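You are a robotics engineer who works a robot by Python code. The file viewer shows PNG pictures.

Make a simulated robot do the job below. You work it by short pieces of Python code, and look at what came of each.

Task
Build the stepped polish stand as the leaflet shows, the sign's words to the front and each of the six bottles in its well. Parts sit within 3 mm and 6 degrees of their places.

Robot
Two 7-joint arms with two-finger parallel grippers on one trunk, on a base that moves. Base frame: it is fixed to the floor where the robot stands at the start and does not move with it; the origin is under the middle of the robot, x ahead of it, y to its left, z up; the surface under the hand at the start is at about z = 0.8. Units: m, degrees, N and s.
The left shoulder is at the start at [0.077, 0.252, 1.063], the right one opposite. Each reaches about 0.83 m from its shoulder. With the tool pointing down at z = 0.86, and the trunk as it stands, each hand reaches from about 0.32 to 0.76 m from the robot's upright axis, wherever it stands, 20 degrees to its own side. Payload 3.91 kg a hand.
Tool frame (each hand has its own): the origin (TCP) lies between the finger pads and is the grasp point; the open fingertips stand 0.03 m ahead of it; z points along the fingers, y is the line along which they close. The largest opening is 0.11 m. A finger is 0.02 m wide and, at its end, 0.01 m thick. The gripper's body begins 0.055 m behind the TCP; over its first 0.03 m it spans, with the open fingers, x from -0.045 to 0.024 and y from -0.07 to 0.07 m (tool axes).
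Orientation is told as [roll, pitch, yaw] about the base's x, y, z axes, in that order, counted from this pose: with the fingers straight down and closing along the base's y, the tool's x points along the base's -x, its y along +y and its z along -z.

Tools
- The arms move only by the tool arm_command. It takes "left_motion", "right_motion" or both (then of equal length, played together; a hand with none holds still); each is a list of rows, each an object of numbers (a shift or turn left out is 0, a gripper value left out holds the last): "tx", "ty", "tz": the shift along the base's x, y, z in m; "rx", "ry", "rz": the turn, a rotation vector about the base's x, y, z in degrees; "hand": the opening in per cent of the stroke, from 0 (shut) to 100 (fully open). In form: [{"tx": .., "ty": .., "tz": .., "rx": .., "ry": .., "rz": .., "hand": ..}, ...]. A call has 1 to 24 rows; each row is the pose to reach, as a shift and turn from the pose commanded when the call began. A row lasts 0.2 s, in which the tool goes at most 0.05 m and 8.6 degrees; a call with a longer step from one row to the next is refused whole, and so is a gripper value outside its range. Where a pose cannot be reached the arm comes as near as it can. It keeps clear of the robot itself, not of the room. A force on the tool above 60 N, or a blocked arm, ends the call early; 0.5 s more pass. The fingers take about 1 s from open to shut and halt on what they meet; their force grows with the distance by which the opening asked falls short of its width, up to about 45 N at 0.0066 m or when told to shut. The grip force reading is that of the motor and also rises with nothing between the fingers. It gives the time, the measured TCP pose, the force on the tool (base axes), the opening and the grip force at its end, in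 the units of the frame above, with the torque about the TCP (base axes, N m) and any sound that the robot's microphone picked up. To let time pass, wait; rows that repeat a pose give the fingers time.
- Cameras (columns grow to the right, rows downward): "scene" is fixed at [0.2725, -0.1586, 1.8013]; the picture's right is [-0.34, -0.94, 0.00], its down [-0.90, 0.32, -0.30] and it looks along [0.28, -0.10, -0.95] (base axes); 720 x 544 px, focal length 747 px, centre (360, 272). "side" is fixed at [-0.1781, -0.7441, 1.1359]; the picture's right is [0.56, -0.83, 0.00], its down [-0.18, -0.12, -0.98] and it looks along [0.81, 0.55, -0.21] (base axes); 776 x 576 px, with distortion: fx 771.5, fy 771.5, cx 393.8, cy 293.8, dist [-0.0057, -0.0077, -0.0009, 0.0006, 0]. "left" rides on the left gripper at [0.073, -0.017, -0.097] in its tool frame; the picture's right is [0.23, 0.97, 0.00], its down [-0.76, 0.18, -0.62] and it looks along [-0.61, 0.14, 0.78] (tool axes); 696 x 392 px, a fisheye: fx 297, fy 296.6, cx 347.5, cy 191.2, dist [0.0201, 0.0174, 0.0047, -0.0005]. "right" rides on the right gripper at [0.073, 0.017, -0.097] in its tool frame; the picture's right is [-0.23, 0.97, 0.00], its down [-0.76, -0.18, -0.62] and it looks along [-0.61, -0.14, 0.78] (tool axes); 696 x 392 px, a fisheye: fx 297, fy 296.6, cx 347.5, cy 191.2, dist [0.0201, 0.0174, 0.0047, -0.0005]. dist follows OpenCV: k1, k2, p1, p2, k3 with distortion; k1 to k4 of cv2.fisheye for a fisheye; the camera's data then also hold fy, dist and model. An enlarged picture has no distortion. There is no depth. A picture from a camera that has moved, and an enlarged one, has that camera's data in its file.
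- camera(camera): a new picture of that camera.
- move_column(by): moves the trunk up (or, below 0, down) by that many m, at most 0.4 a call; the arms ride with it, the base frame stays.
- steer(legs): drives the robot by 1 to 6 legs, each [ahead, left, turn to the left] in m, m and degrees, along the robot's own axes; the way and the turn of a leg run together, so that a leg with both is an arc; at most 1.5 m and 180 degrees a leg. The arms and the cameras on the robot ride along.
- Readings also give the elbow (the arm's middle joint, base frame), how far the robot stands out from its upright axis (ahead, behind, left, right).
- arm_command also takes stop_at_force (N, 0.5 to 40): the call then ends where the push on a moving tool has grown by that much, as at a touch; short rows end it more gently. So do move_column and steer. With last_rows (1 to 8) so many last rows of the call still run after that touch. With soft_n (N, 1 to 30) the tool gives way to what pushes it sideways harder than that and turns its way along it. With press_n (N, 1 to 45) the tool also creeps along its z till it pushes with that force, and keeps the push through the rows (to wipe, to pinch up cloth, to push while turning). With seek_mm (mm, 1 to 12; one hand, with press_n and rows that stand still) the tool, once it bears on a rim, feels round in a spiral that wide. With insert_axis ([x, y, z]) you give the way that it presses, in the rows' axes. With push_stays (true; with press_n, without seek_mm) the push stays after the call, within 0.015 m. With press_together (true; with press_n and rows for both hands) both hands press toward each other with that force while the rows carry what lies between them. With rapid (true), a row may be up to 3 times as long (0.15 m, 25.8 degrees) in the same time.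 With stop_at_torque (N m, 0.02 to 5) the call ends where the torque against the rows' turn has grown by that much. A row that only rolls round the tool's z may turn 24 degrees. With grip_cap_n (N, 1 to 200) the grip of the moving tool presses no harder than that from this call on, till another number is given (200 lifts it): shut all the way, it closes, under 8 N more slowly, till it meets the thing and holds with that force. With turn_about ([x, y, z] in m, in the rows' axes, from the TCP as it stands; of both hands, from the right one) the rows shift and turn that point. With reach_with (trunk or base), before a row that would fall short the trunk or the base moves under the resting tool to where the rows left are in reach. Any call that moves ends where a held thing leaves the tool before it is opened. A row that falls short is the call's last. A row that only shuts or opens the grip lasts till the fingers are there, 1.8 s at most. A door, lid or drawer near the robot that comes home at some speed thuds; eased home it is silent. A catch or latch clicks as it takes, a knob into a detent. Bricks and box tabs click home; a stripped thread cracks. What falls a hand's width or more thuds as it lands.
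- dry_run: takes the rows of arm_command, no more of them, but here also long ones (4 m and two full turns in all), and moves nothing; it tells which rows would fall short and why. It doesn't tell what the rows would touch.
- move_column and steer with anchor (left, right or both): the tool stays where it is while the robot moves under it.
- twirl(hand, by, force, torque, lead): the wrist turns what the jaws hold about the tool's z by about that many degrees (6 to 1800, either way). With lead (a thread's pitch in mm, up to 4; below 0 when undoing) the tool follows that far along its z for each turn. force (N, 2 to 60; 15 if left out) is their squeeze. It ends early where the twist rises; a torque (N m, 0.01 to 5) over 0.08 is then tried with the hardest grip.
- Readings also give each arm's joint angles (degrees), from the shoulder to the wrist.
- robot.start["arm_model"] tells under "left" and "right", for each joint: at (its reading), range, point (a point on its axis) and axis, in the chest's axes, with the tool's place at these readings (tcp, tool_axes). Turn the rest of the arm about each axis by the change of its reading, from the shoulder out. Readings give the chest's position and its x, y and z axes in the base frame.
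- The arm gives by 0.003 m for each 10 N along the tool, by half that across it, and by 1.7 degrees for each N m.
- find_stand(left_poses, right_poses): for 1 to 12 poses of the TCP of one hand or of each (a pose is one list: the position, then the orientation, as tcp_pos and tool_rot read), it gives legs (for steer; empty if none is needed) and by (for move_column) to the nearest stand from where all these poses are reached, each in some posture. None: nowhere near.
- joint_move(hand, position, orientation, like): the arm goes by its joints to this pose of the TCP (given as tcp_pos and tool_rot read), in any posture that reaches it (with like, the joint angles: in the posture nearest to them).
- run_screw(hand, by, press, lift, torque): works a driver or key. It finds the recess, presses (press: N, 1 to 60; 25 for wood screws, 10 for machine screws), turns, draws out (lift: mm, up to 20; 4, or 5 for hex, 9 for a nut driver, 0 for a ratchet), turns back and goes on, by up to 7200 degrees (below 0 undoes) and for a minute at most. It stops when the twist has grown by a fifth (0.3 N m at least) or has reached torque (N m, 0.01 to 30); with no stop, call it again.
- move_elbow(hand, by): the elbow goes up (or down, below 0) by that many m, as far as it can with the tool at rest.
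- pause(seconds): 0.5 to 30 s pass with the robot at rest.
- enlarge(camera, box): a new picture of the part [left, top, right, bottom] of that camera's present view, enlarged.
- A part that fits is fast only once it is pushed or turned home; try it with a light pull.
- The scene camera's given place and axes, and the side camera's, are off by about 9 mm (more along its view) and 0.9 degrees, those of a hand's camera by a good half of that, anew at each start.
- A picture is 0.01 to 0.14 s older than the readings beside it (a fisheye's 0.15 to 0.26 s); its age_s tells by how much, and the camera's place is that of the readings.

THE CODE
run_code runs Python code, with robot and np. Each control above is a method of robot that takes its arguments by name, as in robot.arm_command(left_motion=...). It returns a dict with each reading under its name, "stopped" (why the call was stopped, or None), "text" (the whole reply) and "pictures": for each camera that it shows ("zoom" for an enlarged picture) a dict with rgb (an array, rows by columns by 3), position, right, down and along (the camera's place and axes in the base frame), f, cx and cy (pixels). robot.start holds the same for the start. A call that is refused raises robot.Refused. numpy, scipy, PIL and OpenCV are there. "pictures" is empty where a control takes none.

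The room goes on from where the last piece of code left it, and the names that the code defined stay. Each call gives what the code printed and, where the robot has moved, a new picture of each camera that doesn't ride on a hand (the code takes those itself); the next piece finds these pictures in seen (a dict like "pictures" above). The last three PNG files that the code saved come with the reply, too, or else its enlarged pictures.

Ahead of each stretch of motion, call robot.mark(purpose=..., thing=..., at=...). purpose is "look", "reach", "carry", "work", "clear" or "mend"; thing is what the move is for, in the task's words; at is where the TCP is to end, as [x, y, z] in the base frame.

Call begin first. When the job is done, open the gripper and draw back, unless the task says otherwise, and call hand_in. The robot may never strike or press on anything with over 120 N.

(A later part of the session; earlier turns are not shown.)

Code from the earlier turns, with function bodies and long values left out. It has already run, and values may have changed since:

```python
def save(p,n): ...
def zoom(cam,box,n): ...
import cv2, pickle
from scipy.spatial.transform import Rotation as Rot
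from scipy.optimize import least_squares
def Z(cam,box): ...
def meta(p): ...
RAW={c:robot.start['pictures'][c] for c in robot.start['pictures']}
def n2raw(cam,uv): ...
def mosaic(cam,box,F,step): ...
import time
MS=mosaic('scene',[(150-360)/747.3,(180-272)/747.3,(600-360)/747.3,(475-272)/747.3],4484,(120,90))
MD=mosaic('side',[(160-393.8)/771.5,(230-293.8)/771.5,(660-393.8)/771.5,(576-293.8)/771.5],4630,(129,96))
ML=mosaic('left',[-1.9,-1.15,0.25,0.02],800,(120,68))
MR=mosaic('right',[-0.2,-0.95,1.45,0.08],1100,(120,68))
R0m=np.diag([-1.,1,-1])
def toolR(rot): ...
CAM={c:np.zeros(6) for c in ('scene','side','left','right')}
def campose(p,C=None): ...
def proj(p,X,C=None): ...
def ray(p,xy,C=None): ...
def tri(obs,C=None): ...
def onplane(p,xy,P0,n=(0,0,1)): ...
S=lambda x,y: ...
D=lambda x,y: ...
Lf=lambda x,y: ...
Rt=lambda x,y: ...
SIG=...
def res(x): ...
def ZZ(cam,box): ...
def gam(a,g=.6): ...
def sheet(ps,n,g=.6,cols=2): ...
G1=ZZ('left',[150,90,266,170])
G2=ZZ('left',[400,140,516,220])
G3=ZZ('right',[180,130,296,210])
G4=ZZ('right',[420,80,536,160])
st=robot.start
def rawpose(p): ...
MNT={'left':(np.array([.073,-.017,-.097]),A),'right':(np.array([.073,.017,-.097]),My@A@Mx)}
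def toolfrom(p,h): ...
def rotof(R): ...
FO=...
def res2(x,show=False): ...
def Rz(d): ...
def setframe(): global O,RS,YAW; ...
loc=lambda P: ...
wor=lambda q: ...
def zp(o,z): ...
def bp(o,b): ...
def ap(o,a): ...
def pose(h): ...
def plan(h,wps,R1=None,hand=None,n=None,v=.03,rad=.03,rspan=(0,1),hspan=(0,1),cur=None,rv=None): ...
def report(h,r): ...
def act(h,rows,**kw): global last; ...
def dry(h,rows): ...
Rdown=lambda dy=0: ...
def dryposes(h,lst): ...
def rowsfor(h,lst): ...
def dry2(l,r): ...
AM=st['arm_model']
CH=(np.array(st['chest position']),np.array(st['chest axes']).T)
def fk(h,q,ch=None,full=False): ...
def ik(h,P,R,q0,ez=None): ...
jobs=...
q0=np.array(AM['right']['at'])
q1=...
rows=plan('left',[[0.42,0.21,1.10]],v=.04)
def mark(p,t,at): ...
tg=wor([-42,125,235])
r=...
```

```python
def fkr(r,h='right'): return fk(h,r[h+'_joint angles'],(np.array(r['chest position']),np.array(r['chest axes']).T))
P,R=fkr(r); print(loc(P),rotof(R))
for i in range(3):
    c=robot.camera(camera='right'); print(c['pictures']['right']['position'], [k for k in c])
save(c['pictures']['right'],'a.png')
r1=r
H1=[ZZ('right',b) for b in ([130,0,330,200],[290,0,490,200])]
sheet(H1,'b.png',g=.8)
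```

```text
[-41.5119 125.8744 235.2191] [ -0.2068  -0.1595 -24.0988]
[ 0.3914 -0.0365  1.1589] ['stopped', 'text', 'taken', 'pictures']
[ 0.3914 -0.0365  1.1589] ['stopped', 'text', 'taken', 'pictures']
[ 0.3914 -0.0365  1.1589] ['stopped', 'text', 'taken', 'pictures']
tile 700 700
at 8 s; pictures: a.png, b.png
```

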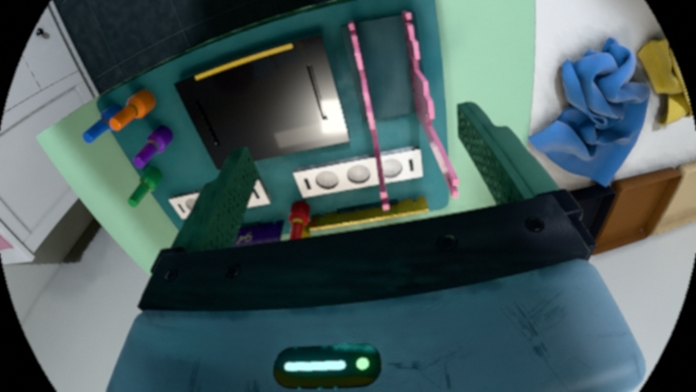

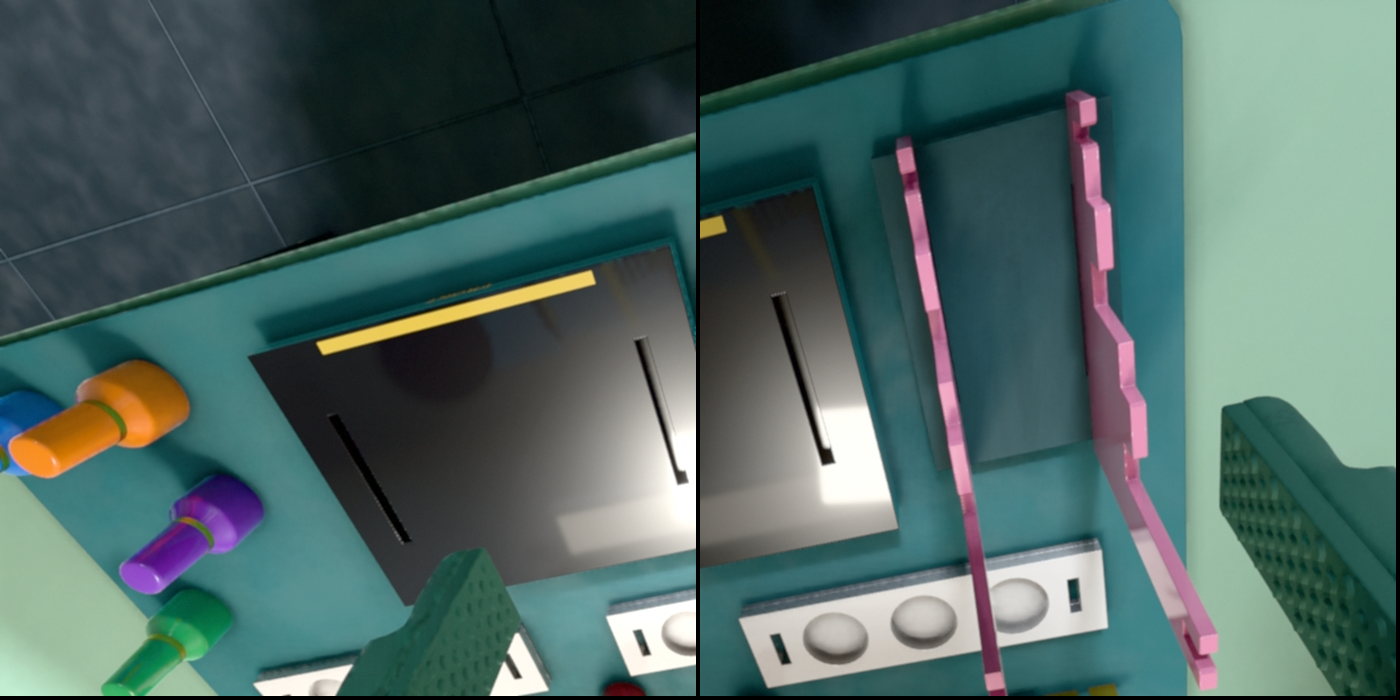

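```python
from scipy.ndimage import map_coordinates
PAR={}; PRI={}
def par(n,v,sig): PAR[n]=np.array(v,float); PRI[n]=(np.array(v,float),np.ones(len(v))*np.array(sig,float))
par('G',[0,0,0,0],[20,20,20,3])
for c in CAM:
    par('C'+c,np.zeros(6),np.r_[SIG[c][:3]*1000,np.degrees(SIG[c][3:])]); PAR['C'+c]=np.r_[CAM[c][:3]*1000,np.degrees(CAM[c][3:])]
par('fin',[10,.5,30],[1,.5,2])
par('Dbase',[141.3,199.8,-38.8,33,77.1,6.3,-69,-64.1,65.2,.7,20.6],2)
par('Dside',[5,-67,-60,-53.8,-38.1,-18.4,-2.4,12.5,32.2,47.9,54.7,61,67.2,11.7,27.7,42.3,70,84.5,146.5,164.3,-38.1,32.3,-10],1)
par('Dshelf',[47,184,12,21.2,6.2,77.1,17.5,47.1],2)
par('Dsign',[4.6,189.6,51,77.1,6.2,9.5],2); par('Drail',[4.8,189.6,32,77.1,6.2,9.8],2)
KIND=dict(base='base',s1='side',s2='side',sh1='shelf',sh2='shelf',sign='sign',rail='rail')
flat=[5,5,5,.02,.02,2]
par('base',[0]*6,.001); par('s1',[-10,134.5,-10,0,0,0],[5,5,5,3,1,2]); par('s2',[-10,194.3,-10,0,0,0],[5,5,5,3,1,2])
par('sh1',[132.3,99.2,-21.1,0,0,0],flat); par('sh2',[132.2,-141.1,-21.1,0,0,0],flat)
par('sign',[207.4,-141.2,-20.6,0,0,0],[5,5,5,.05,2,2]); par('rail',[207.3,99,-21,0,0,0],[5,5,5,.05,2,2])
def RV(d): return cv2.Rodrigues(np.radians(np.array(d,float)))[0]
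def loop(P): P=np.array(P,float); return np.stack([P,np.roll(P,-1,0)],1)
def rect(a0,a1,b0,b1,z): return loop([[a0,b0,z],[a1,b0,z],[a1,b1,z],[a0,b1,z]])
def geom(kind,Q):
    d=Q['D'+kind]
    if kind=='base':
        A,B=d[0]/2,d[1]/2
        E=[rect(-A,A,-B,B,0),rect(d[6],d[7],-d[8],d[8],d[9])]+[rect(d[2],d[3],s*d[4]-d[5]/2,s*d[4]+d[5]/2,0) for s in(1,-1)]
        X=[(-A,A,-B,B,-d[10],0)]
    elif kind=='side':
        t=d[0]/2; a=d[1:13]; z=d[13:20]; u=d[20:]
        pr=[(a[0],0),(a[0],z[1]),(a[1],z[1]),(a[1],z[0]),(a[2],z[0]),(a[2],z[1]),(a[3],z[1]),(a[3],z[2]),(a[4],z[2]),(a[4],z[1]),(a[5],z[1]),(a[5],z[3]),(a[6],z[3]),(a[6],z[4]),(a[7],z[4]),(a[7],z[3]),(a[8],z[3]),(a[8],z[6]),(a[9],z[6]),(a[9],z[5]),(a[10],z[5]),(a[10],z[6]),(a[11],z[6]),(a[11],0),(u[1],0),(u[1],u[2]),(u[0],u[2]),(u[0],0)]
        E=[loop([(x,s*t,y) for x,y in pr]) for s in(1,-1)]
        hs=[z[1],z[0],z[1],z[2],z[1],z[3],z[4],z[3],z[6],z[5],z[6]]
        X=[(a[i],a[i+1],-t,t,0,hs[i]) for i in range(11)]+[(u[0],u[1],-t,t,u[2],5),(a[0],a[11],-t,t,0,z[0]),(a[2],a[11],-t,t,0,z[1]),(a[5],a[11],-t,t,0,z[3]),(a[8],a[11],-t,t,0,z[5])]
    elif kind=='shelf':
        A,B=d[0]/2,d[1]/2; th=np.linspace(0,2*np.pi,24,endpoint=False)
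        E=[rect(-A,A,-B,B,d[2])]+[rect(-d[3]/2,d[3]/2,s*d[5]-d[4]/2,s*d[5]+d[4]/2,d[2]) for s in(1,-1)]+[loop(np.c_[d[6]*np.cos(th),d[6]*np.sin(th)+k*d[7],0*th+d[2]]) for k in(-1,0,1)]
        X=[(-A,A,-B,B,0,d[2])]
    else:
        t,B,H,c,w,n=d[0]/2,d[1]/2,d[2],d[3],d[4]/2,d[5]
        pr=[(-B,0),(-B,H),(B,H),(B,0),(c+w,0),(c+w,n),(c-w,n),(c-w,0),(-c+w,0),(-c+w,n),(-c-w,n),(-c-w,0)]
        E=[loop([(s*t,x,y) for x,y in pr]) for s in(1,-1)]
        X=[(-t,t,-B,B,n,H),(-t,t,-c+w,c-w,0,H),(-t,t,c+w,B,0,H),(-t,t,-B,-c-w,0,H)]
    return np.concatenate(E),np.array(X,float)
def opose(n,Q=None): v=(Q or PAR)[n]; return v[:3],RV(v[3:])
VW={}
def newview(r,h='right',name=None):
    n=name or 'V%d'%len(VW); VW[n]=(fkr(r,h),r[h+'_gripper_width']*1000,h); par(n,np.zeros(6),[.5,.5,.5,.08,.08,.08]); return n
def w2l(P,R,Q):
    g=Q['G']; Rg=RS@RV([0,0,g[3]]); return ((P-O)*1000-g[:3])@Rg, Rg.T@R
def tpose(v,Q=None):
    Q=Q or PAR; p,R=w2l(*VW[v][0],Q); return p+Q[v][:3],RV(Q[v][3:])@R
def cpose(p,Q=None):
    Q=Q or PAR; c=Q['C'+p['cam']]
    if p['cam'] in MNT: t,Rt_=tpose(p['v'],Q); o=t+Rt_@MNT[p['cam']][0]*1000; R=Rt_@MNT[p['cam']][1]
    else: o,R=w2l(*FIX[p['cam']],Q)
    return o+R@c[:3],R@RV(c[3:])
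FIX={c:rawpose(RAW[c]) for c in('scene','side')}
def pj(p,X,Q=None):
    o,R=cpose(p,Q); q=(np.atleast_2d(X)-o)@R; z=np.where(q[:,2]>5,q[:,2],np.nan)
    return np.c_[q[:,0]/z*p['f']+p['cx'],q[:,1]/z*p['f']+p['cy']]
def hits(o,X,t,R,B,sh=.15):
    o=(o-t)@R; d=(X-t)@R-o; d[np.abs(d)<1e-9]=1e-9; out=np.zeros(len(X),bool)
    for b in B:
        t0=(b[0::2]+sh-o)/d; t1=(b[1::2]-sh-o)/d; lo=np.minimum(t0,t1).max(1); hi=np.maximum(t0,t1).min(1); out|=(lo<hi)&(lo<1)&(hi>0)
    return out
BOT=dict(red=[184.1,-8.4,-21],yellow=[222.9,-18.6,-21],green=[57.3,-236,-21],purple=[-2.5,-170.9,-21],orange=[-62.7,-171.1,-21],blue=[-62.8,-236,-21])
def visible(p,X):
    o,_=cpose(p); hid=np.zeros(len(X),bool)
    for n in p.get('objs',KIND): hid|=hits(o,X,*opose(n),geom(KIND[n],PAR)[1])
    B=[(-73,52,121,208,-21,-10.6),(199,216,-192,-91,-21,-11),(199,216,49,150,-21,-11)]
    for a,b,z in BOT.values(): B+=[(a-16,a+16,b-16,b+16,z,z+34),(a-10,a+10,b-10,b+10,z,z+80)]
    hid|=hits(o,X,np.zeros(3),np.eye(3),np.array(B,float))
    for v in p.get('occ',[p['v']] if 'v' in p else []):
        w=VW[v][1]/2; hid|=hits(o,X,*tpose(v),np.array([(-11.5,11.5,w-1,w+12,-55,32),(-11.5,11.5,-w-12,-w+1,-55,32),(-11.5,11.5,w,w+17,-55,2),(-11.5,11.5,-w-17,-w,-55,2),(-24,24,-68,68,-120,-54),(-45,45,-45,45,-240,-120)],float))
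    return ~hid
def samples(p,n,sp):
    E=geom(KIND[n],PAR)[0]; t,R=opose(n); W=E@R.T+t; L=np.linalg.norm(E[:,1]-E[:,0],axis=1); I=[];U=[]
    for i in range(len(E)):
        k=max(1,int(L[i]/sp)); u=(np.arange(k)+.5)/k; I+=[i]*k; U+=list(u)
    I=np.array(I);U=np.array(U); X=W[I,0]+(W[I,1]-W[I,0])*U[:,None]; xy=pj(p,X); tg=pj(p,X+(W[I,1]-W[I,0])/L[I,None]*.5)-xy
    h,w=p['rgb'].shape[:2]; ok=visible(p,X)&(xy[:,0]>12)&(xy[:,0]<w-12)&(xy[:,1]>12)&(xy[:,1]<h-12)
    for m in p.get('mask',[]): ok&=~((xy[:,0]>m[0])&(xy[:,0]<m[2])&(xy[:,1]>m[1])&(xy[:,1]<m[3]))
    tg=tg[ok]; tg/=np.linalg.norm(tg,axis=1)[:,None]+1e-9
    return I[ok],U[ok],xy[ok],tg
def measure(p,n,win,sp=4,thr=2.5):
    I,U,xy,tg=samples(p,n,sp)
    if len(I)==0: return None
    if 'im' not in p: p['im']=cv2.GaussianBlur(np.asarray(p['rgb']).astype(np.float32),(0,0),.7)
    nr=np.c_[-tg[:,1],tg[:,0]]; s=np.arange(-win-1,win+1.01,.5); tt=np.arange(-2,3)*1.2
    G=xy[:,None,None,:]+nr[:,None,None,:]*s[None,:,None,None]+tg[:,None,None,:]*tt[None,None,:,None]-.5
    pf=np.stack([map_coordinates(p['im'][...,c],[G[...,1],G[...,0]],order=1,mode='nearest').mean(2) for c in range(3)],-1)
    g=np.linalg.norm(pf[:,2:]-pf[:,:-2],axis=2); s=s[1:-1]
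    pk=(g[:,1:-1]>=g[:,:-2])&(g[:,1:-1]>g[:,2:]); sc=np.where(pk,g[:,1:-1]*np.exp(-.5*(s[1:-1]/(.8*win))**2),0); k=sc.argmax(1)+1; j=np.arange(len(k))
    ok=sc.max(1)>thr; a,b,c=g[j,k-1],g[j,k],g[j,k+1]; off=s[k]+.25*(a-c)/(a-2*b+c-1e-9)
    m=xy+nr*off[:,None]
    return (p,n,I[ok],U[ok],m[ok],nr[ok],np.minimum(1,b[ok]/15)) if ok.sum() else None
def eres(M,Q):
    GE={}; out=[]
    for p,n,I,U,m,nr,w in M:
        if n not in GE: t,R=opose(n,Q); GE[n]=geom(KIND[n],Q)[0]@R.T+t
        W=GE[n]; out.append(np.nan_to_num(((pj(p,W[I,0]+(W[I,1]-W[I,0])*U[:,None],Q)-m)*nr).sum(1)))
    return out
FOB=[]
def fres(Q,F):
    r=[]
    for v,p,sx,sy,xy in F:
        t,R=tpose(v,Q); a,d,zt=Q['fin']; r+=list(pj(p,t+R@np.array([sx*a,sy*(VW[v][1]/2+d),zt]),Q)[0]-xy)
    return np.array(r)
def fit(pics,objs,free,wins=(6,3),F=(),sp=4,quiet=False):
    idx=np.cumsum([0]+[len(PAR[n]) for n in free])
    def Qx(x): Q=dict(PAR); Q.update({n:x[idx[i]:idx[i+1]] for i,n in enumerate(free)}); return Q
    for win in wins:
        M=[m for p in pics for n in objs if n in p.get('objs',KIND) for m in [measure(p,n,win,sp)] if m]
        w0=np.concatenate([m[6] for m in M]); x=np.concatenate([PAR[n] for n in free]); ne=len(w0)
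        def f(x):
            Q=Qx(x); return np.concatenate(eres(M,Q)+[fres(Q,F)/1.5]+[(Q[n]-PRI[n][0])/PRI[n][1] for n in free])
        for it in range(2):
            r0=f(x); J=np.stack([(f(x+np.eye(len(x))[i]*1e-3)-r0)/1e-3 for i in range(len(x))],1); dx=np.zeros(len(x))
            for k in range(8):
                r=r0+J@dx; w=np.ones(len(r)); w[:ne]=w0/np.sqrt(1+(r[:ne]/max(.8,win/4))**2)/2
                Hs=(J*w[:,None]).T@(J*w[:,None]); dx=-np.linalg.solve(Hs,J.T@(r0*w*w))
            x=x+dx
        PAR.update(Qx(x))
    sd=np.sqrt(np.diag(np.linalg.inv(Hs)))
    if not quiet:
        for i,n in enumerate(free): print(n,PAR[n].round(2),'+-',sd[idx[i]:idx[i+1]].round(2) if len(PAR[n])<7 else '')
        e=eres(M,PAR); print([(p['cam'],len(x),round(float(np.median(np.abs(x))),2)) for p in pics for x in [np.concatenate([np.zeros(1)]+[ee for m,ee in zip(M,e) if m[0] is p])]])
def overlay(p,objs=None,g=.7):
    a=gam(p['rgb'],g).copy()
    for n in objs or p.get('objs',KIND):
        for x,y in samples(p,n,1.5)[2]: cv2.circle(a,(int(round((x-.5)*8)),int(round((y-.5)*8))),5,(0,255,0),-1,cv2.LINE_AA,3)
    return dict(rgb=a)
newview(st,'left','VL'); newview(st,'right','V0'); newview(r1,'right','V1')
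for p in (ML,G1,G2): p['v']='VL'
for p in (MR,G3,G4): p['v']='V0'
for p in H1: p['v']='V1'
MS['occ']=['VL','V0']; MS['mask']=[(0,1000,400,1520)]; ML['mask']=[(900,0,1720,300)]
FOB=[('VL' if h=='left' else 'V0',p,sx,sy,np.array(xy)) for h,p,sx,sy,xy in FO]
ALLP=[MS,MD,ML,MR]+H1
t=time.time()
fit(H1,list(KIND),['V1'],wins=(10,5))
FREE=['G','Cscene','Cside','Cleft','Cright','fin','VL','V0','V1','Dbase','Dside','Dshelf','Dsign','Drail','s1','s2','sh1','sh2','sign','rail']
fit(ALLP,list(KIND),FREE,wins=(5,3,2.5),F=FOB); print(time.time()-t); print(fres(PAR,FOB).round(1))
sheet([overlay(p) for p in H1],'a.png',g=1)
```

```text
V1 [ 0.07 -0.23 -1.33  0.13  0.18 -0.04] +- [0.2  0.12 0.19 0.03 0.05 0.03]
[('right', 331, 0.64), ('right', 735, 0.43)]
G [ 0.61 -0.08  0.94 -0.09] +- [0.4  0.33 1.55 0.06]
Cscene [6.94 2.5  5.35 0.4  0.42 0.25] +- [1.12 1.62 1.71 0.09 0.07 0.06]
Cside [ 1.03 -2.32 -0.56 -0.09  0.17 -0.26] +- [0.93 1.51 1.22 0.03 0.06 0.04]
Cleft [ 4.94 -1.97  6.42  0.15  0.24 -0.29] +- [0.25 0.93 1.17 0.09 0.09 0.06]
Cright [-2.12  4.74 -5.08 -0.33  0.03 -0.28] +- [0.2  0.93 1.17 0.08 0.06 0.05]
fin [ 9.78  0.87 30.45] +- [0.06 0.12 1.46]
VL [-0.22  0.19  0.33  0.01  0.01  0.04] +- [0.36 0.36 0.32 0.07 0.08 0.06]
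V0 [ 0.   -0.05  0.35  0.01 -0.13 -0.09] +- [0.39 0.45 0.33 0.06 0.06 0.05]
V1 [ 0.22 -0.06 -0.68  0.09  0.09  0.05] +- [0.35 0.35 0.36 0.06 0.06 0.05]
Dbase [140.82 199.48 -38.44  32.88  76.88   6.18 -69.01 -63.85  65.07   0.4   20.6 ] +- 
Dside [  4.99 -66.4  -59.51 -53.62 -37.93 -18.32  -2.47  12.52  32.17  47.51  54.35  60.34  67.12  11.34  27.37  42.37  69.4   84.31 146.14 164.29 -38.1   32.3
 -10.  ] +- 
Dshelf [ 47.36 183.89  11.98  20.92   5.79  76.94  17.37  46.91] +- 
Dsign [  4.53 189.48  51.67  76.91   6.14   9.87] +- [0.08 0.3  0.27 0.18 0.29 0.67]
Drail [  4.68 189.26  31.61  76.91   6.18   9.88] +- [0.09 0.41 0.29 0.24 0.39 0.5 ]
s1 [-10.2  134.14 -10.51  -0.07   0.11   0.  ] +- [0.31 0.2  0.13 0.07 0.07 0.07]
s2 [-10.16 194.11 -10.55  -0.05   0.08   0.03] +- [0.32 0.3  0.15 0.08 0.08 0.09]
sh1 [132.13  99.15 -21.19   0.    -0.     0.02] +- [0.21 0.17 1.74 0.02 0.02 0.05]
sh2 [ 132.11 -140.68  -21.1    -0.01    0.     -0.01] +- [0.21 0.21 1.74 0.02 0.02 0.05]
sign [ 206.99 -140.67  -20.68    0.     -0.05    0.01] +- [0.35 0.23 0.3  0.04 0.21 0.05]
rail [206.98  99.14 -20.71  -0.01  -0.02  -0.01] +- [0.37 0.23 0.33 0.05 0.36 0.06]
[('scene', 1110, 0.28), ('side', 1294, 0.28), ('left', 1200, 0.2), ('right', 1083, 0.34), ('right', 329, 0.38), ('right', 731, 0.29)]
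4.484656095504761
[ 0.7 -0.2  0.4  0.5  0.3 -0.8 -0.6  0.2  0.2  0.3  0.2 -0.3  0.6 -0.9 -0.2  0.9  0.6  1.  -1.4 -1.2 -1.3 -0.7  1.5  1.5  0.1  1.1  0.6 -2.9]
tile 700 700
at 8 s; pictures: a.png
```

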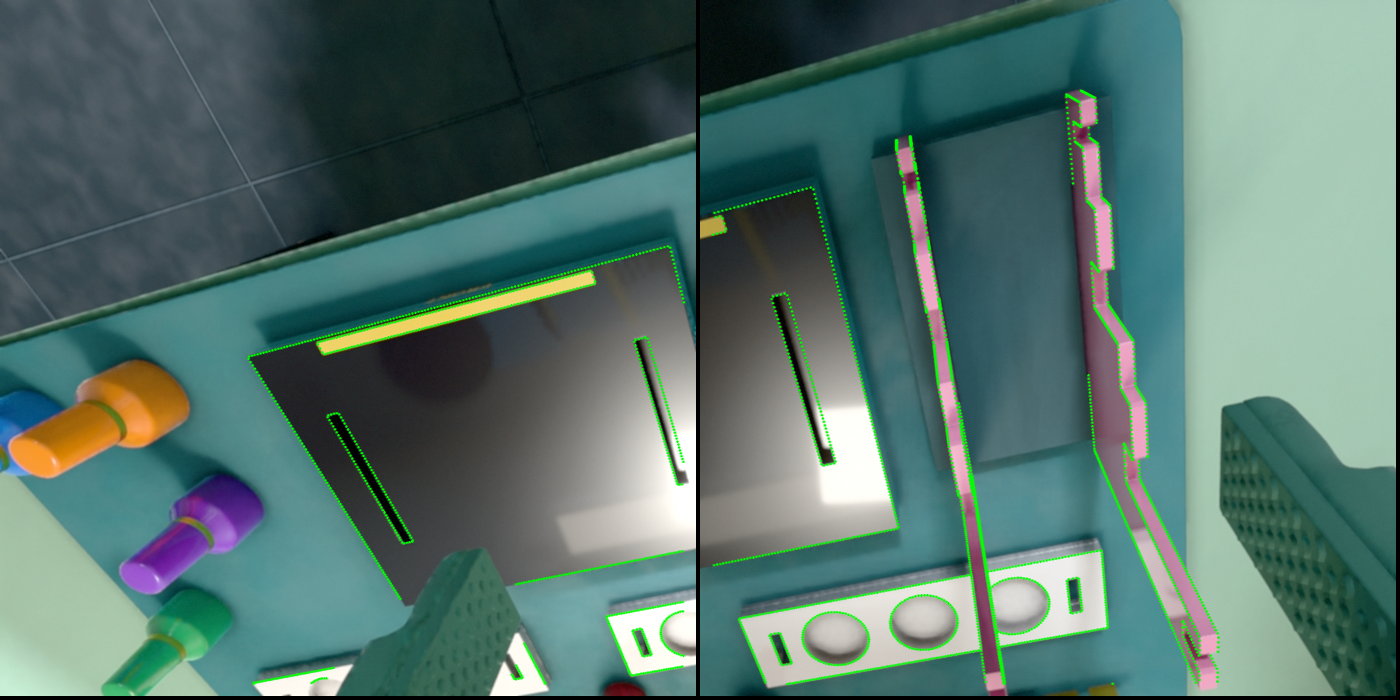

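```python
last=r1; LASTV={id(r1):'V1'}; KEEP=[r1]
def RG(): return RS@RV([0,0,PAR['G'][3]])
def W(q): return O+(PAR['G'][:3]+RG()@np.array(q,float))/1000
def RT(dy=0,lean=0): return RV([0,-lean,0])@RV([0,0,dy])@R0m     # tool axes in the stand's frame
def view():
    if id(last) not in LASTV: LASTV[id(last)]=newview(last); KEEP.append(last)
    return LASTV[id(last)]
def cur(): return tpose(view())
def report(h,r):
    p,R=w2l(*fkr(r,h),PAR); print('t',r['t'],'stop',r['stopped'],'loc',p.round(2),'rot',rotof(R).round(2),'F',(np.array(r[h+'_force'])@RS).round(1),'T',(np.array(r[h+'_torque'])@RS).round(2),'w',r[h+'_gripper_width'],'g',r[h+'_finger_force'],'q',r[h+'_joint angles'],'el',r[h+'_elbow'],'chest',r['chest position'])
    for l in r['text'].split('\n'):
        if not l.startswith(('t:','left_','right_','trunk','robot x','stands','chest')): print('  >>',l)
def rowsL(wps,R1=None,mm=None,**kw):
    p,R=cur()
    return plan('right',[W(w) for w in wps],None if R1 is None else RG()@R1,None if mm is None else mm/1.1,cur=(W(p),RG()@R),**kw)
def go(wps,R1=None,mm=None,opt={},extra=[],**kw):
    rows=rowsL(wps,R1,mm,**kw)
    rows+= [dict(rows[-1],hand=float(e/1.1)) if e is not None else dict(rows[-1]) for e in extra]
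    d=robot.dry_run(right_motion=rows)['text']
    assert d.startswith('every row'),d
    return act('right',rows,**opt)
def hz(*boxes):
    ps=[ZZ('right',b) for b in boxes]
    for p in ps: p['v']=view()
    return ps
def zat(cam,q,size):
    p=dict(cam=cam,v=view(),f=1,cx=0,cy=0); x,y=n2raw(cam,pj(p,np.array(q,float)))[0]; H,Wd=RAW[cam]['rgb'].shape[:2]
    sx=size; sy=size if cam in MNT else size*H/Wd
    x0=np.clip(x-sx/2,0,Wd-sx); y0=np.clip(y-sy/2,0,H-sy); p=ZZ(cam,[round(x0),round(y0),min(Wd,round(x0+sx)),min(H,round(y0+sy))]); p['v']=view(); return p
mark('reach','first side panel',W([-38.3,134.15,30]))
go([[-38.3,134.15,120],[-38.3,134.15,30]],RT(),mm=24,hspan=(0,.7))
H2=hz([130,0,330,200],[270,0,470,200]); S2=[zat('side',[-20,134,40],140),zat('side',[-30,134,130],260)]
fit(H2+S2[:1],list(KIND),[view()],wins=(12,6,3)); print(cur()[0],rotof(cur()[1]))
sheet([overlay(p) for p in H2]+S2,'a.png',g=.9)
```

```text
t 10.0 stop None loc [-37.26 132.31  30.83] rot [0.01 0.01 0.02] F [-0.1  0.2 -0.2] T [ 0.02 -0.01 -0.01] w 0.0244 g 0.2 q [128.6, 26.4, -99.1, 109.4, 93.2, -82.2, 106.4] el [0.3853, -0.3737, 1.0876] chest [0.0611, -0.0013, 1.071]
  >> right joints allow a turn about the tool's z of: [60.0, -270.0]
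V3 [-0.92  1.37  1.78 -0.01  0.01  0.04] +- [0.06 0.04 0.15 0.06 0.08 0.03]
[('right', 101, 0.29), ('right', 133, 0.41), ('side', 274, 0.29)]
[-38.1856 133.6871  32.6093] [0.0002 0.0217 0.059 ]
tile 800 700
at 10 s; pictures: scene, side, a.png
```

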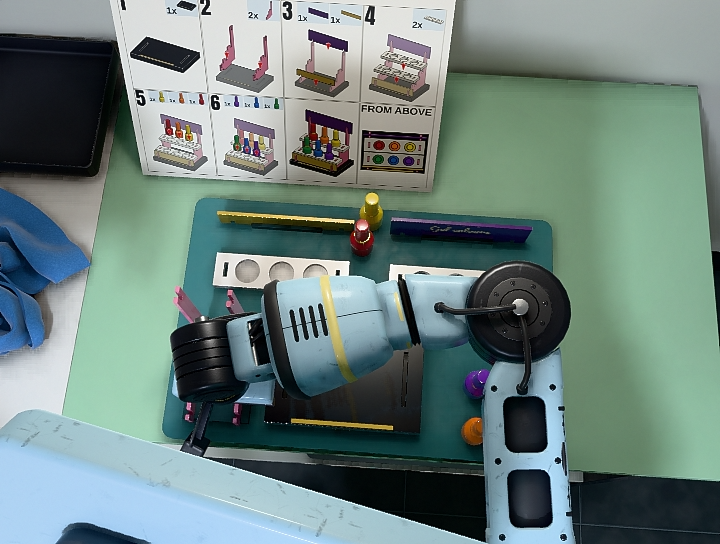

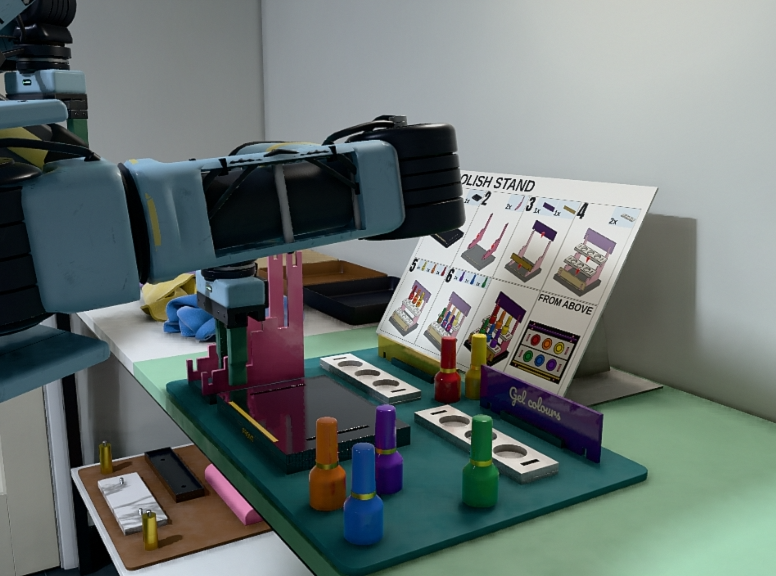

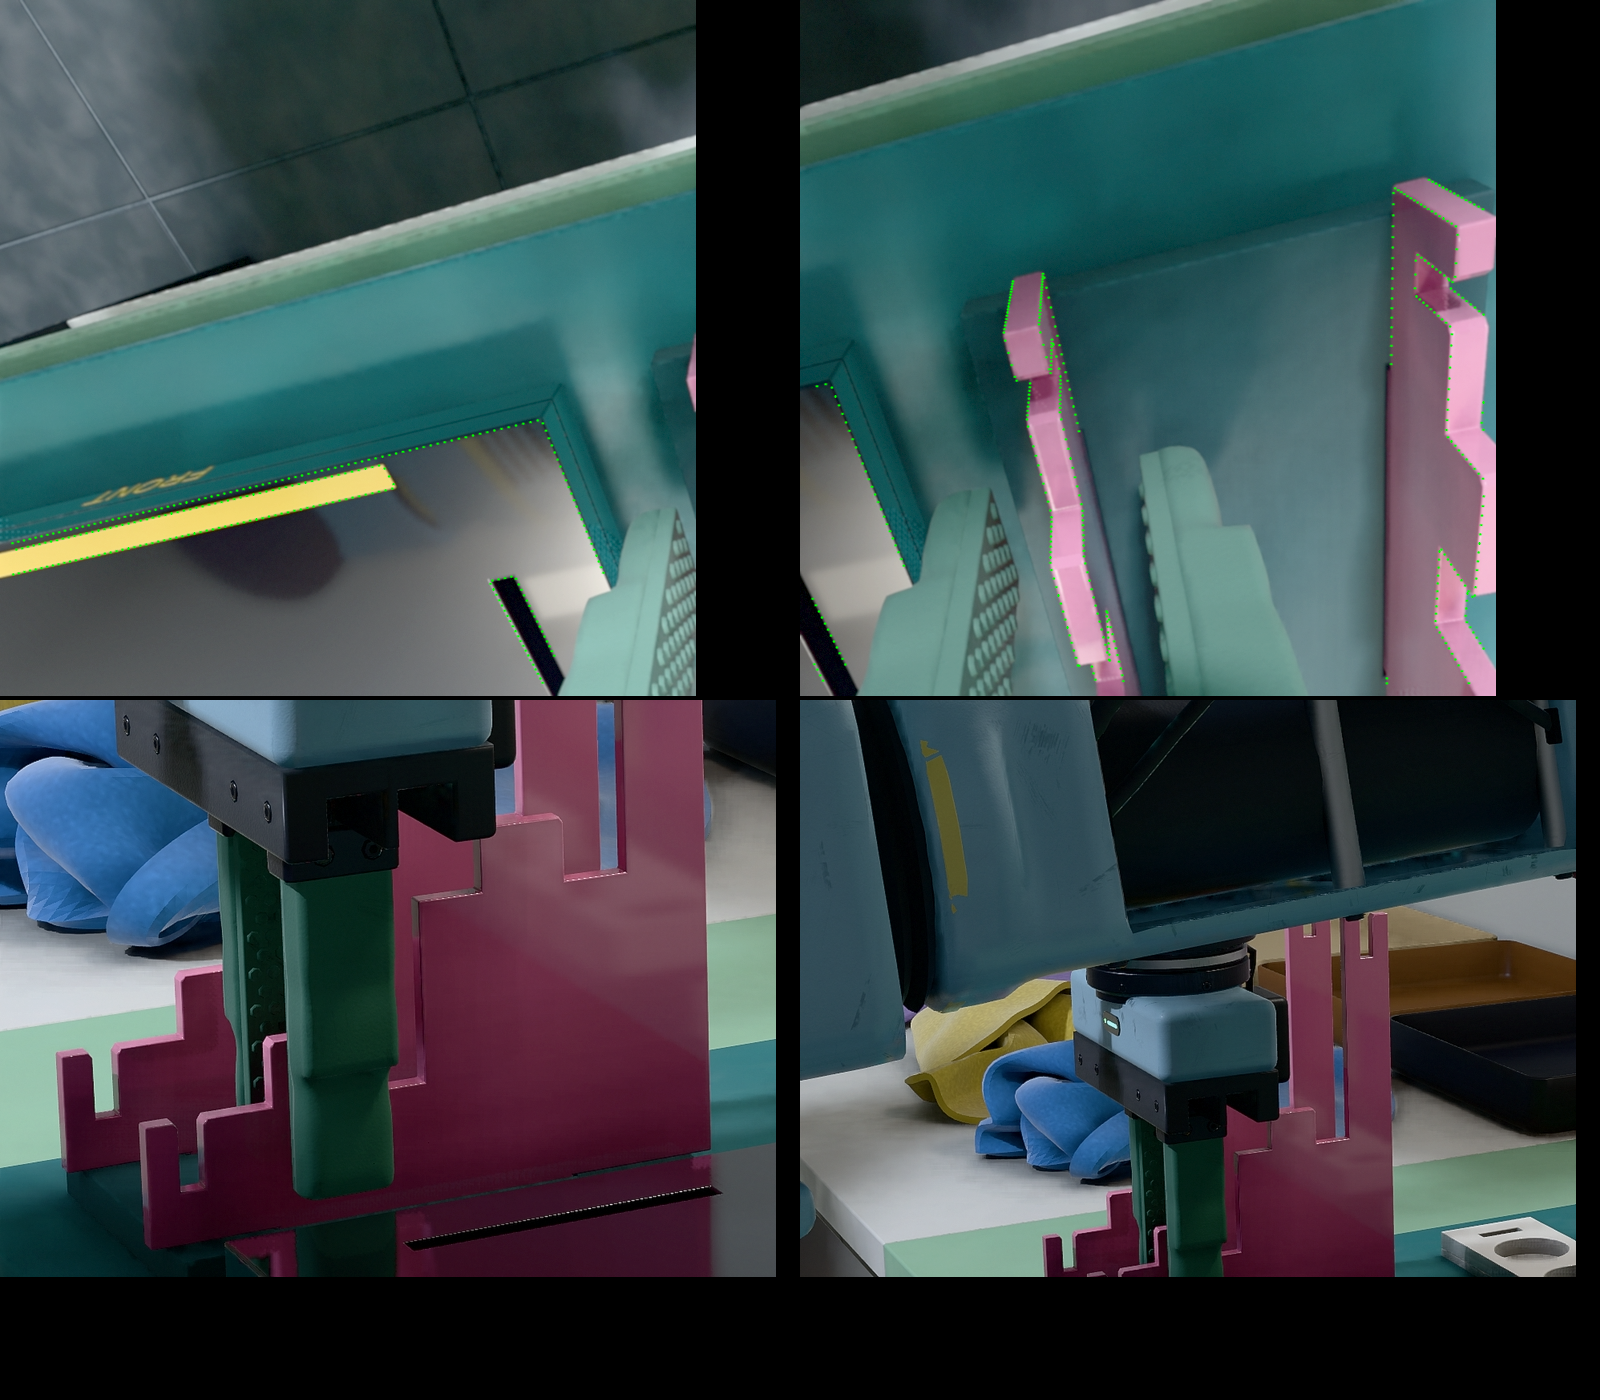

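```python
print(last['trunk travel left (down, up)'],last['chest axes'],last['robot x, y, heading'])
print(w2l(*pose('right'),PAR)[0], w2l(np.array(last['right_tcp_pos']),np.eye(3),PAR)[0], w2l(*fk('right',last['right_joint angles']),PAR)[0])
def fkr(r,h='right'): return fk(h,r[h+'_joint angles'],CH)
v=view(); c0=cur(); VW[v]=(fkr(last),)+VW[v][1:]; PAR[v][:3]+=c0[0]-cur()[0]
H2+=hz([330,30,450,150],[380,60,540,220])
ALLP+=H2; FREE+=[v]
fit(ALLP,list(KIND),FREE,wins=(4,3),F=FOB); print(cur()[0],rotof(cur()[1]))
def fingers(p):
    a=overlay(p)['rgb']; t,R=tpose(p['v']); A,d,zt=PAR['fin']
    for sy in(1,-1):
        y=sy*(VW[p['v']][1]/2+d); X=[[sx*A,y,z] for sx in(1,-1) for z in np.linspace(-20,zt,20)]+[[x,y,zt] for x in np.linspace(-A,A,8)]
        for x,y in pj(p,t+np.array(X)@R.T): cv2.circle(a,(int(round((x-.5)*8)),int(round((y-.5)*8))),7,(255,0,0),-1,cv2.LINE_AA,3)
    return dict(rgb=a)
sheet([fingers(H2[1]),fingers(S2[0])],'a.png',g=1)
```

```text
[-0.326, 0.188] [[0.8446, 0.0, -0.5354], [0.0, 1.0, 0.0], [0.5354, 0.0, 0.8446]] [0.0001, 0.0006, -0.0]
[-36.6157 133.2287  31.1569] [-38.1078 133.0146  30.6227] [-37.6146 133.9088  34.7549]
G [ 0.94 -0.09  1.8  -0.1 ] +- [0.33 0.28 1.51 0.06]
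Cscene [6.71 2.35 6.21 0.42 0.43 0.26] +- [1.11 1.6  1.65 0.09 0.06 0.06]
Cside [ 0.9  -2.72  1.01 -0.07  0.18 -0.28] +- [0.91 1.49 1.06 0.03 0.06 0.04]
Cleft [ 4.99 -1.99  6.57  0.12  0.21 -0.29] +- [0.25 0.93 1.16 0.09 0.08 0.06]
Cright [-2.08  4.6  -4.84 -0.38  0.02 -0.28] +- [0.2  0.93 1.16 0.07 0.06 0.05]
fin [ 9.76  0.76 30.33] +- [0.06 0.11 1.46]
VL [0.01 0.1  0.57 0.01 0.   0.04] +- [0.32 0.31 0.31 0.07 0.08 0.06]
V0 [ 0.03  0.27  0.52  0.03 -0.12 -0.08] +- [0.38 0.42 0.32 0.05 0.06 0.05]
V1 [ 0.33 -0.07 -0.26  0.11  0.08  0.03] +- [0.32 0.3  0.31 0.05 0.06 0.05]
Dbase [140.61 199.15 -38.36  32.88  76.8    6.01 -68.91 -63.72  64.99   0.38  20.6 ] +- 
Dside [  4.95 -66.25 -59.48 -53.51 -37.85 -18.3   -2.44  12.51  32.13  47.43  54.28  60.25  67.02  11.32  27.35  42.28  69.29  84.18 145.92 164.06 -38.1   32.3
 -10.  ] +- 
Dshelf [ 47.3  183.58  12.    20.89   5.78  76.81  17.34  46.83] +- 
Dsign [  4.52 189.16  51.57  76.78   6.13   9.85] +- [0.08 0.25 0.26 0.17 0.29 0.67]
Drail [  4.67 188.95  31.54  76.78   6.16   9.86] +- [0.09 0.38 0.28 0.24 0.39 0.49]
s1 [-10.14 133.99 -10.52  -0.04   0.06   0.  ] +- [0.3  0.17 0.12 0.06 0.07 0.06]
s2 [-10.11 193.89 -10.57  -0.03   0.03   0.01] +- [0.32 0.25 0.15 0.07 0.07 0.07]
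sh1 [131.9   99.   -21.12   0.    -0.     0.01] +- [0.18 0.15 1.74 0.02 0.02 0.05]
sh2 [ 131.87 -140.42  -21.05   -0.01    0.     -0.01] +- [0.18 0.18 1.74 0.02 0.02 0.05]
sign [ 206.62 -140.42  -20.55    0.     -0.06    0.01] +- [0.3  0.2  0.29 0.04 0.21 0.05]
rail [206.62  98.99 -20.55  -0.01  -0.02  -0.01] +- [0.33 0.21 0.32 0.05 0.36 0.06]
V3 [-0.37 -0.24 -0.82 -0.06  0.01  0.01] +- [0.31 0.3  0.36 0.06 0.08 0.05]
[('scene', 1110, 0.32), ('side', 1295, 0.29), ('left', 1203, 0.21), ('right', 1086, 0.33), ('right', 330, 0.41), ('right', 732, 0.31), ('right', 101, 0.33), ('right', 134, 0.29), ('right', 52, 0.49), ('right', 69, 0.25)]
[-38.3054 133.5342  33.0614] [ 0.016  -0.1417  0.0338]
tile 800 700
at 10 s; pictures: a.png
```

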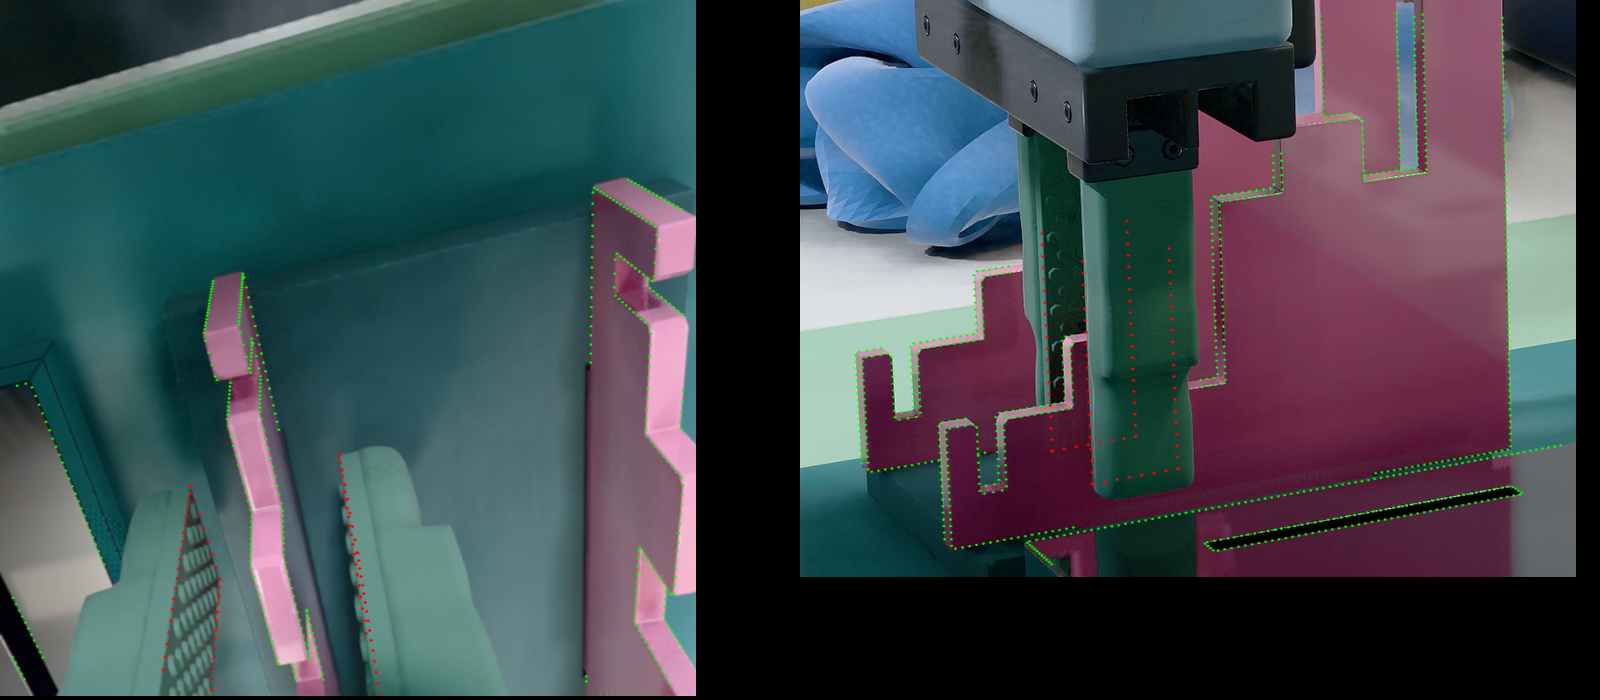

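```python
def shut(shift=(0,0,0),via=None,**opt):
    d=RG()@np.array(shift,float)/1000; b=dict(tx=float(d[0]),ty=float(d[1]),tz=float(d[2]))
    rows=([dict(b,hand=via/1.1)] if via else [])+[dict(b,hand=0.)]
    return act('right',rows,**opt)
def attach(n,T=None):
    global HELD
    p,R=T or cur(); t,Ro=opose(n); HELD=(n,R.T@(t-p),R.T@Ro)
def tcpfor(t,Ro=np.eye(3)):
    R=Ro@HELD[2].T; return np.array(t,float)-R@HELD[1],R
def follow(sig=(1,1,1,.5,.5,.5)):
    p,R=cur(); par(HELD[0],np.r_[p+R@HELD[1],Rot.from_matrix(R@HELD[2]).as_rotvec(degrees=True)],sig)
def carryview(prev):
    v=view(); PAR[v]=PAR[prev].copy()
pv=view(); T=cur(); db=PAR['s1'][1]-T[0][1]
shut([0,db,0],via=12); carryview(pv)
attach('s1',(T[0]+[0,db,0],T[1]))
assert 0.001<last['right_gripper_width']<0.007
p,R=tcpfor([0,-76.8,13.5]); c=cur()[0]; print(p,c)
mark('carry','first side panel',W(p-[0,0,13.5]))
pv=view(); go([c+[0,0,48],[p[0],p[1],c[2]+48],p],RT(),rad=[.018,.018]); carryview(pv)
follow()
H=hz([270,20,450,200],[380,0,600,200]); Sd=[zat('side',[-10,-77,30],190)]
fit(H,['base','s2'],[view()],wins=(16,8,3)); follow(); fit(H+Sd,['s1'],['s1'],wins=(8,4,3)); print(cur()[0],rotof(cur()[1]))
sheet([overlay(p) for p in H+Sd],'a.png',g=.9,cols=3)
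```

```text
t 10.9 stop None loc [-37.94 134.75  34.46] rot [ 0.18 -0.17  0.03] F [ 0.4  0.2 -0.2] T [ 0.03 -0.01 -0.02] w 0.0045 g 45.1 q [128.6, 26.3, -99.0, 109.3, 93.2, -82.2, 106.4] el [0.386, -0.3734, 1.0885] chest [0.0612, -0.0013, 1.071]
  >> right joints allow a turn about the tool's z of: [60.0, -270.0]
[-28.2044 -76.8274  57.0526] [-38.3153 134.507   33.6357]
t 13.7 stop None loc [-28.86 -77.39  53.67] rot [0.05 0.   0.04] F [ 0.7  0.2 -0.1] T [ 0.   -0.01  0.  ] w 0.0045 g 44.3 q [132.9, 66.3, -99.9, 134.5, 93.0, -86.9, 91.8] el [0.2349, -0.544, 1.0877] chest [0.0608, 0.0001, 1.0732]
  >> right joints allow a turn about the tool's z of: [80.0, -260.0]
V5 [ 0.5   0.04  1.65  0.07 -0.03  0.05] +- [0.1  0.14 0.21 0.07 0.08 0.05]
[('right', 53, 0.43), ('right', 158, 0.19)]
s1 [ -0.53 -77.24  12.35   0.26  -0.01   0.03] +- [0.11 0.17 0.13 0.25 0.16 0.15]
[('right', 42, 0.86), ('right', 1, 0.0), ('side', 120, 0.38)]
[-28.3685 -77.351   55.3135] [ 0.1222 -0.0234  0.0803]
tile 800 700
at 14 s; pictures: scene, side
```

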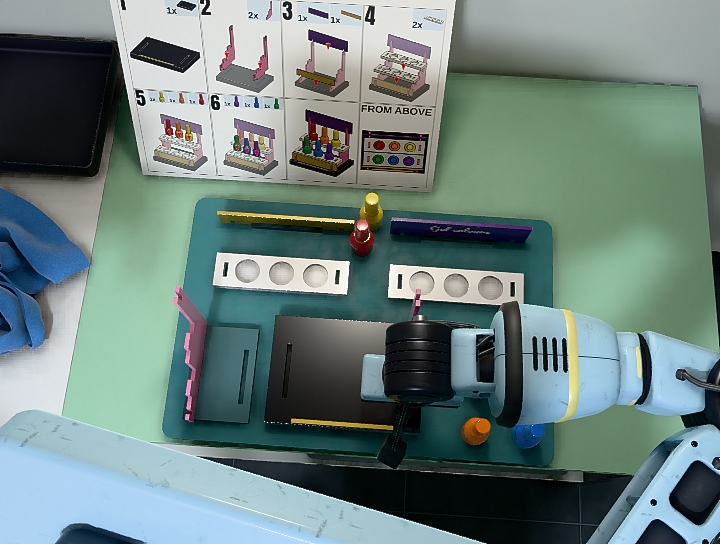

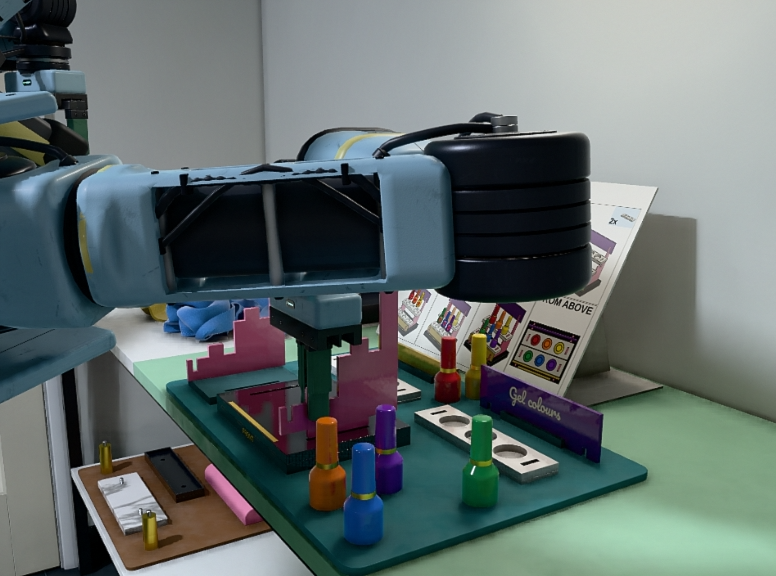

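```python
H+=hz([300,40,420,160],[330,120,450,240]); Sd+=[zat('side',[0,-77,10],129)]
fit(H,['base','s2'],[view()],wins=(4,3),sp=2); follow(); fit(H+Sd,['s1'],['s1'],wins=(5,3),sp=2); print(cur()[0],rotof(cur()[1]))
sheet([overlay(H[2]),overlay(H[1]),overlay(Sd[1]),dict(rgb=gam(Sd[1]['rgb'],.5))],'a.png',g=1,cols=2)
```

```text
V5 [ 0.48 -0.    1.84  0.04 -0.03  0.06] +- [0.08 0.1  0.17 0.06 0.07 0.03]
[('right', 104, 0.36), ('right', 317, 0.21), ('right', 59, 0.4), ('right', 1, 0.0)]
s1 [ -0.56 -77.13  12.4    0.54  -0.04   0.09] +- [0.05 0.08 0.06 0.12 0.08 0.07]
[('right', 85, 0.72), ('right', 1, 0.0), ('right', 77, 1.08), ('right', 5, 1.48), ('side', 245, 0.35), ('side', 154, 0.46)]
[-28.3804 -77.3915  55.5103] [ 0.0922 -0.0212  0.091 ]
tile 800 700
at 14 s; pictures: a.png
```

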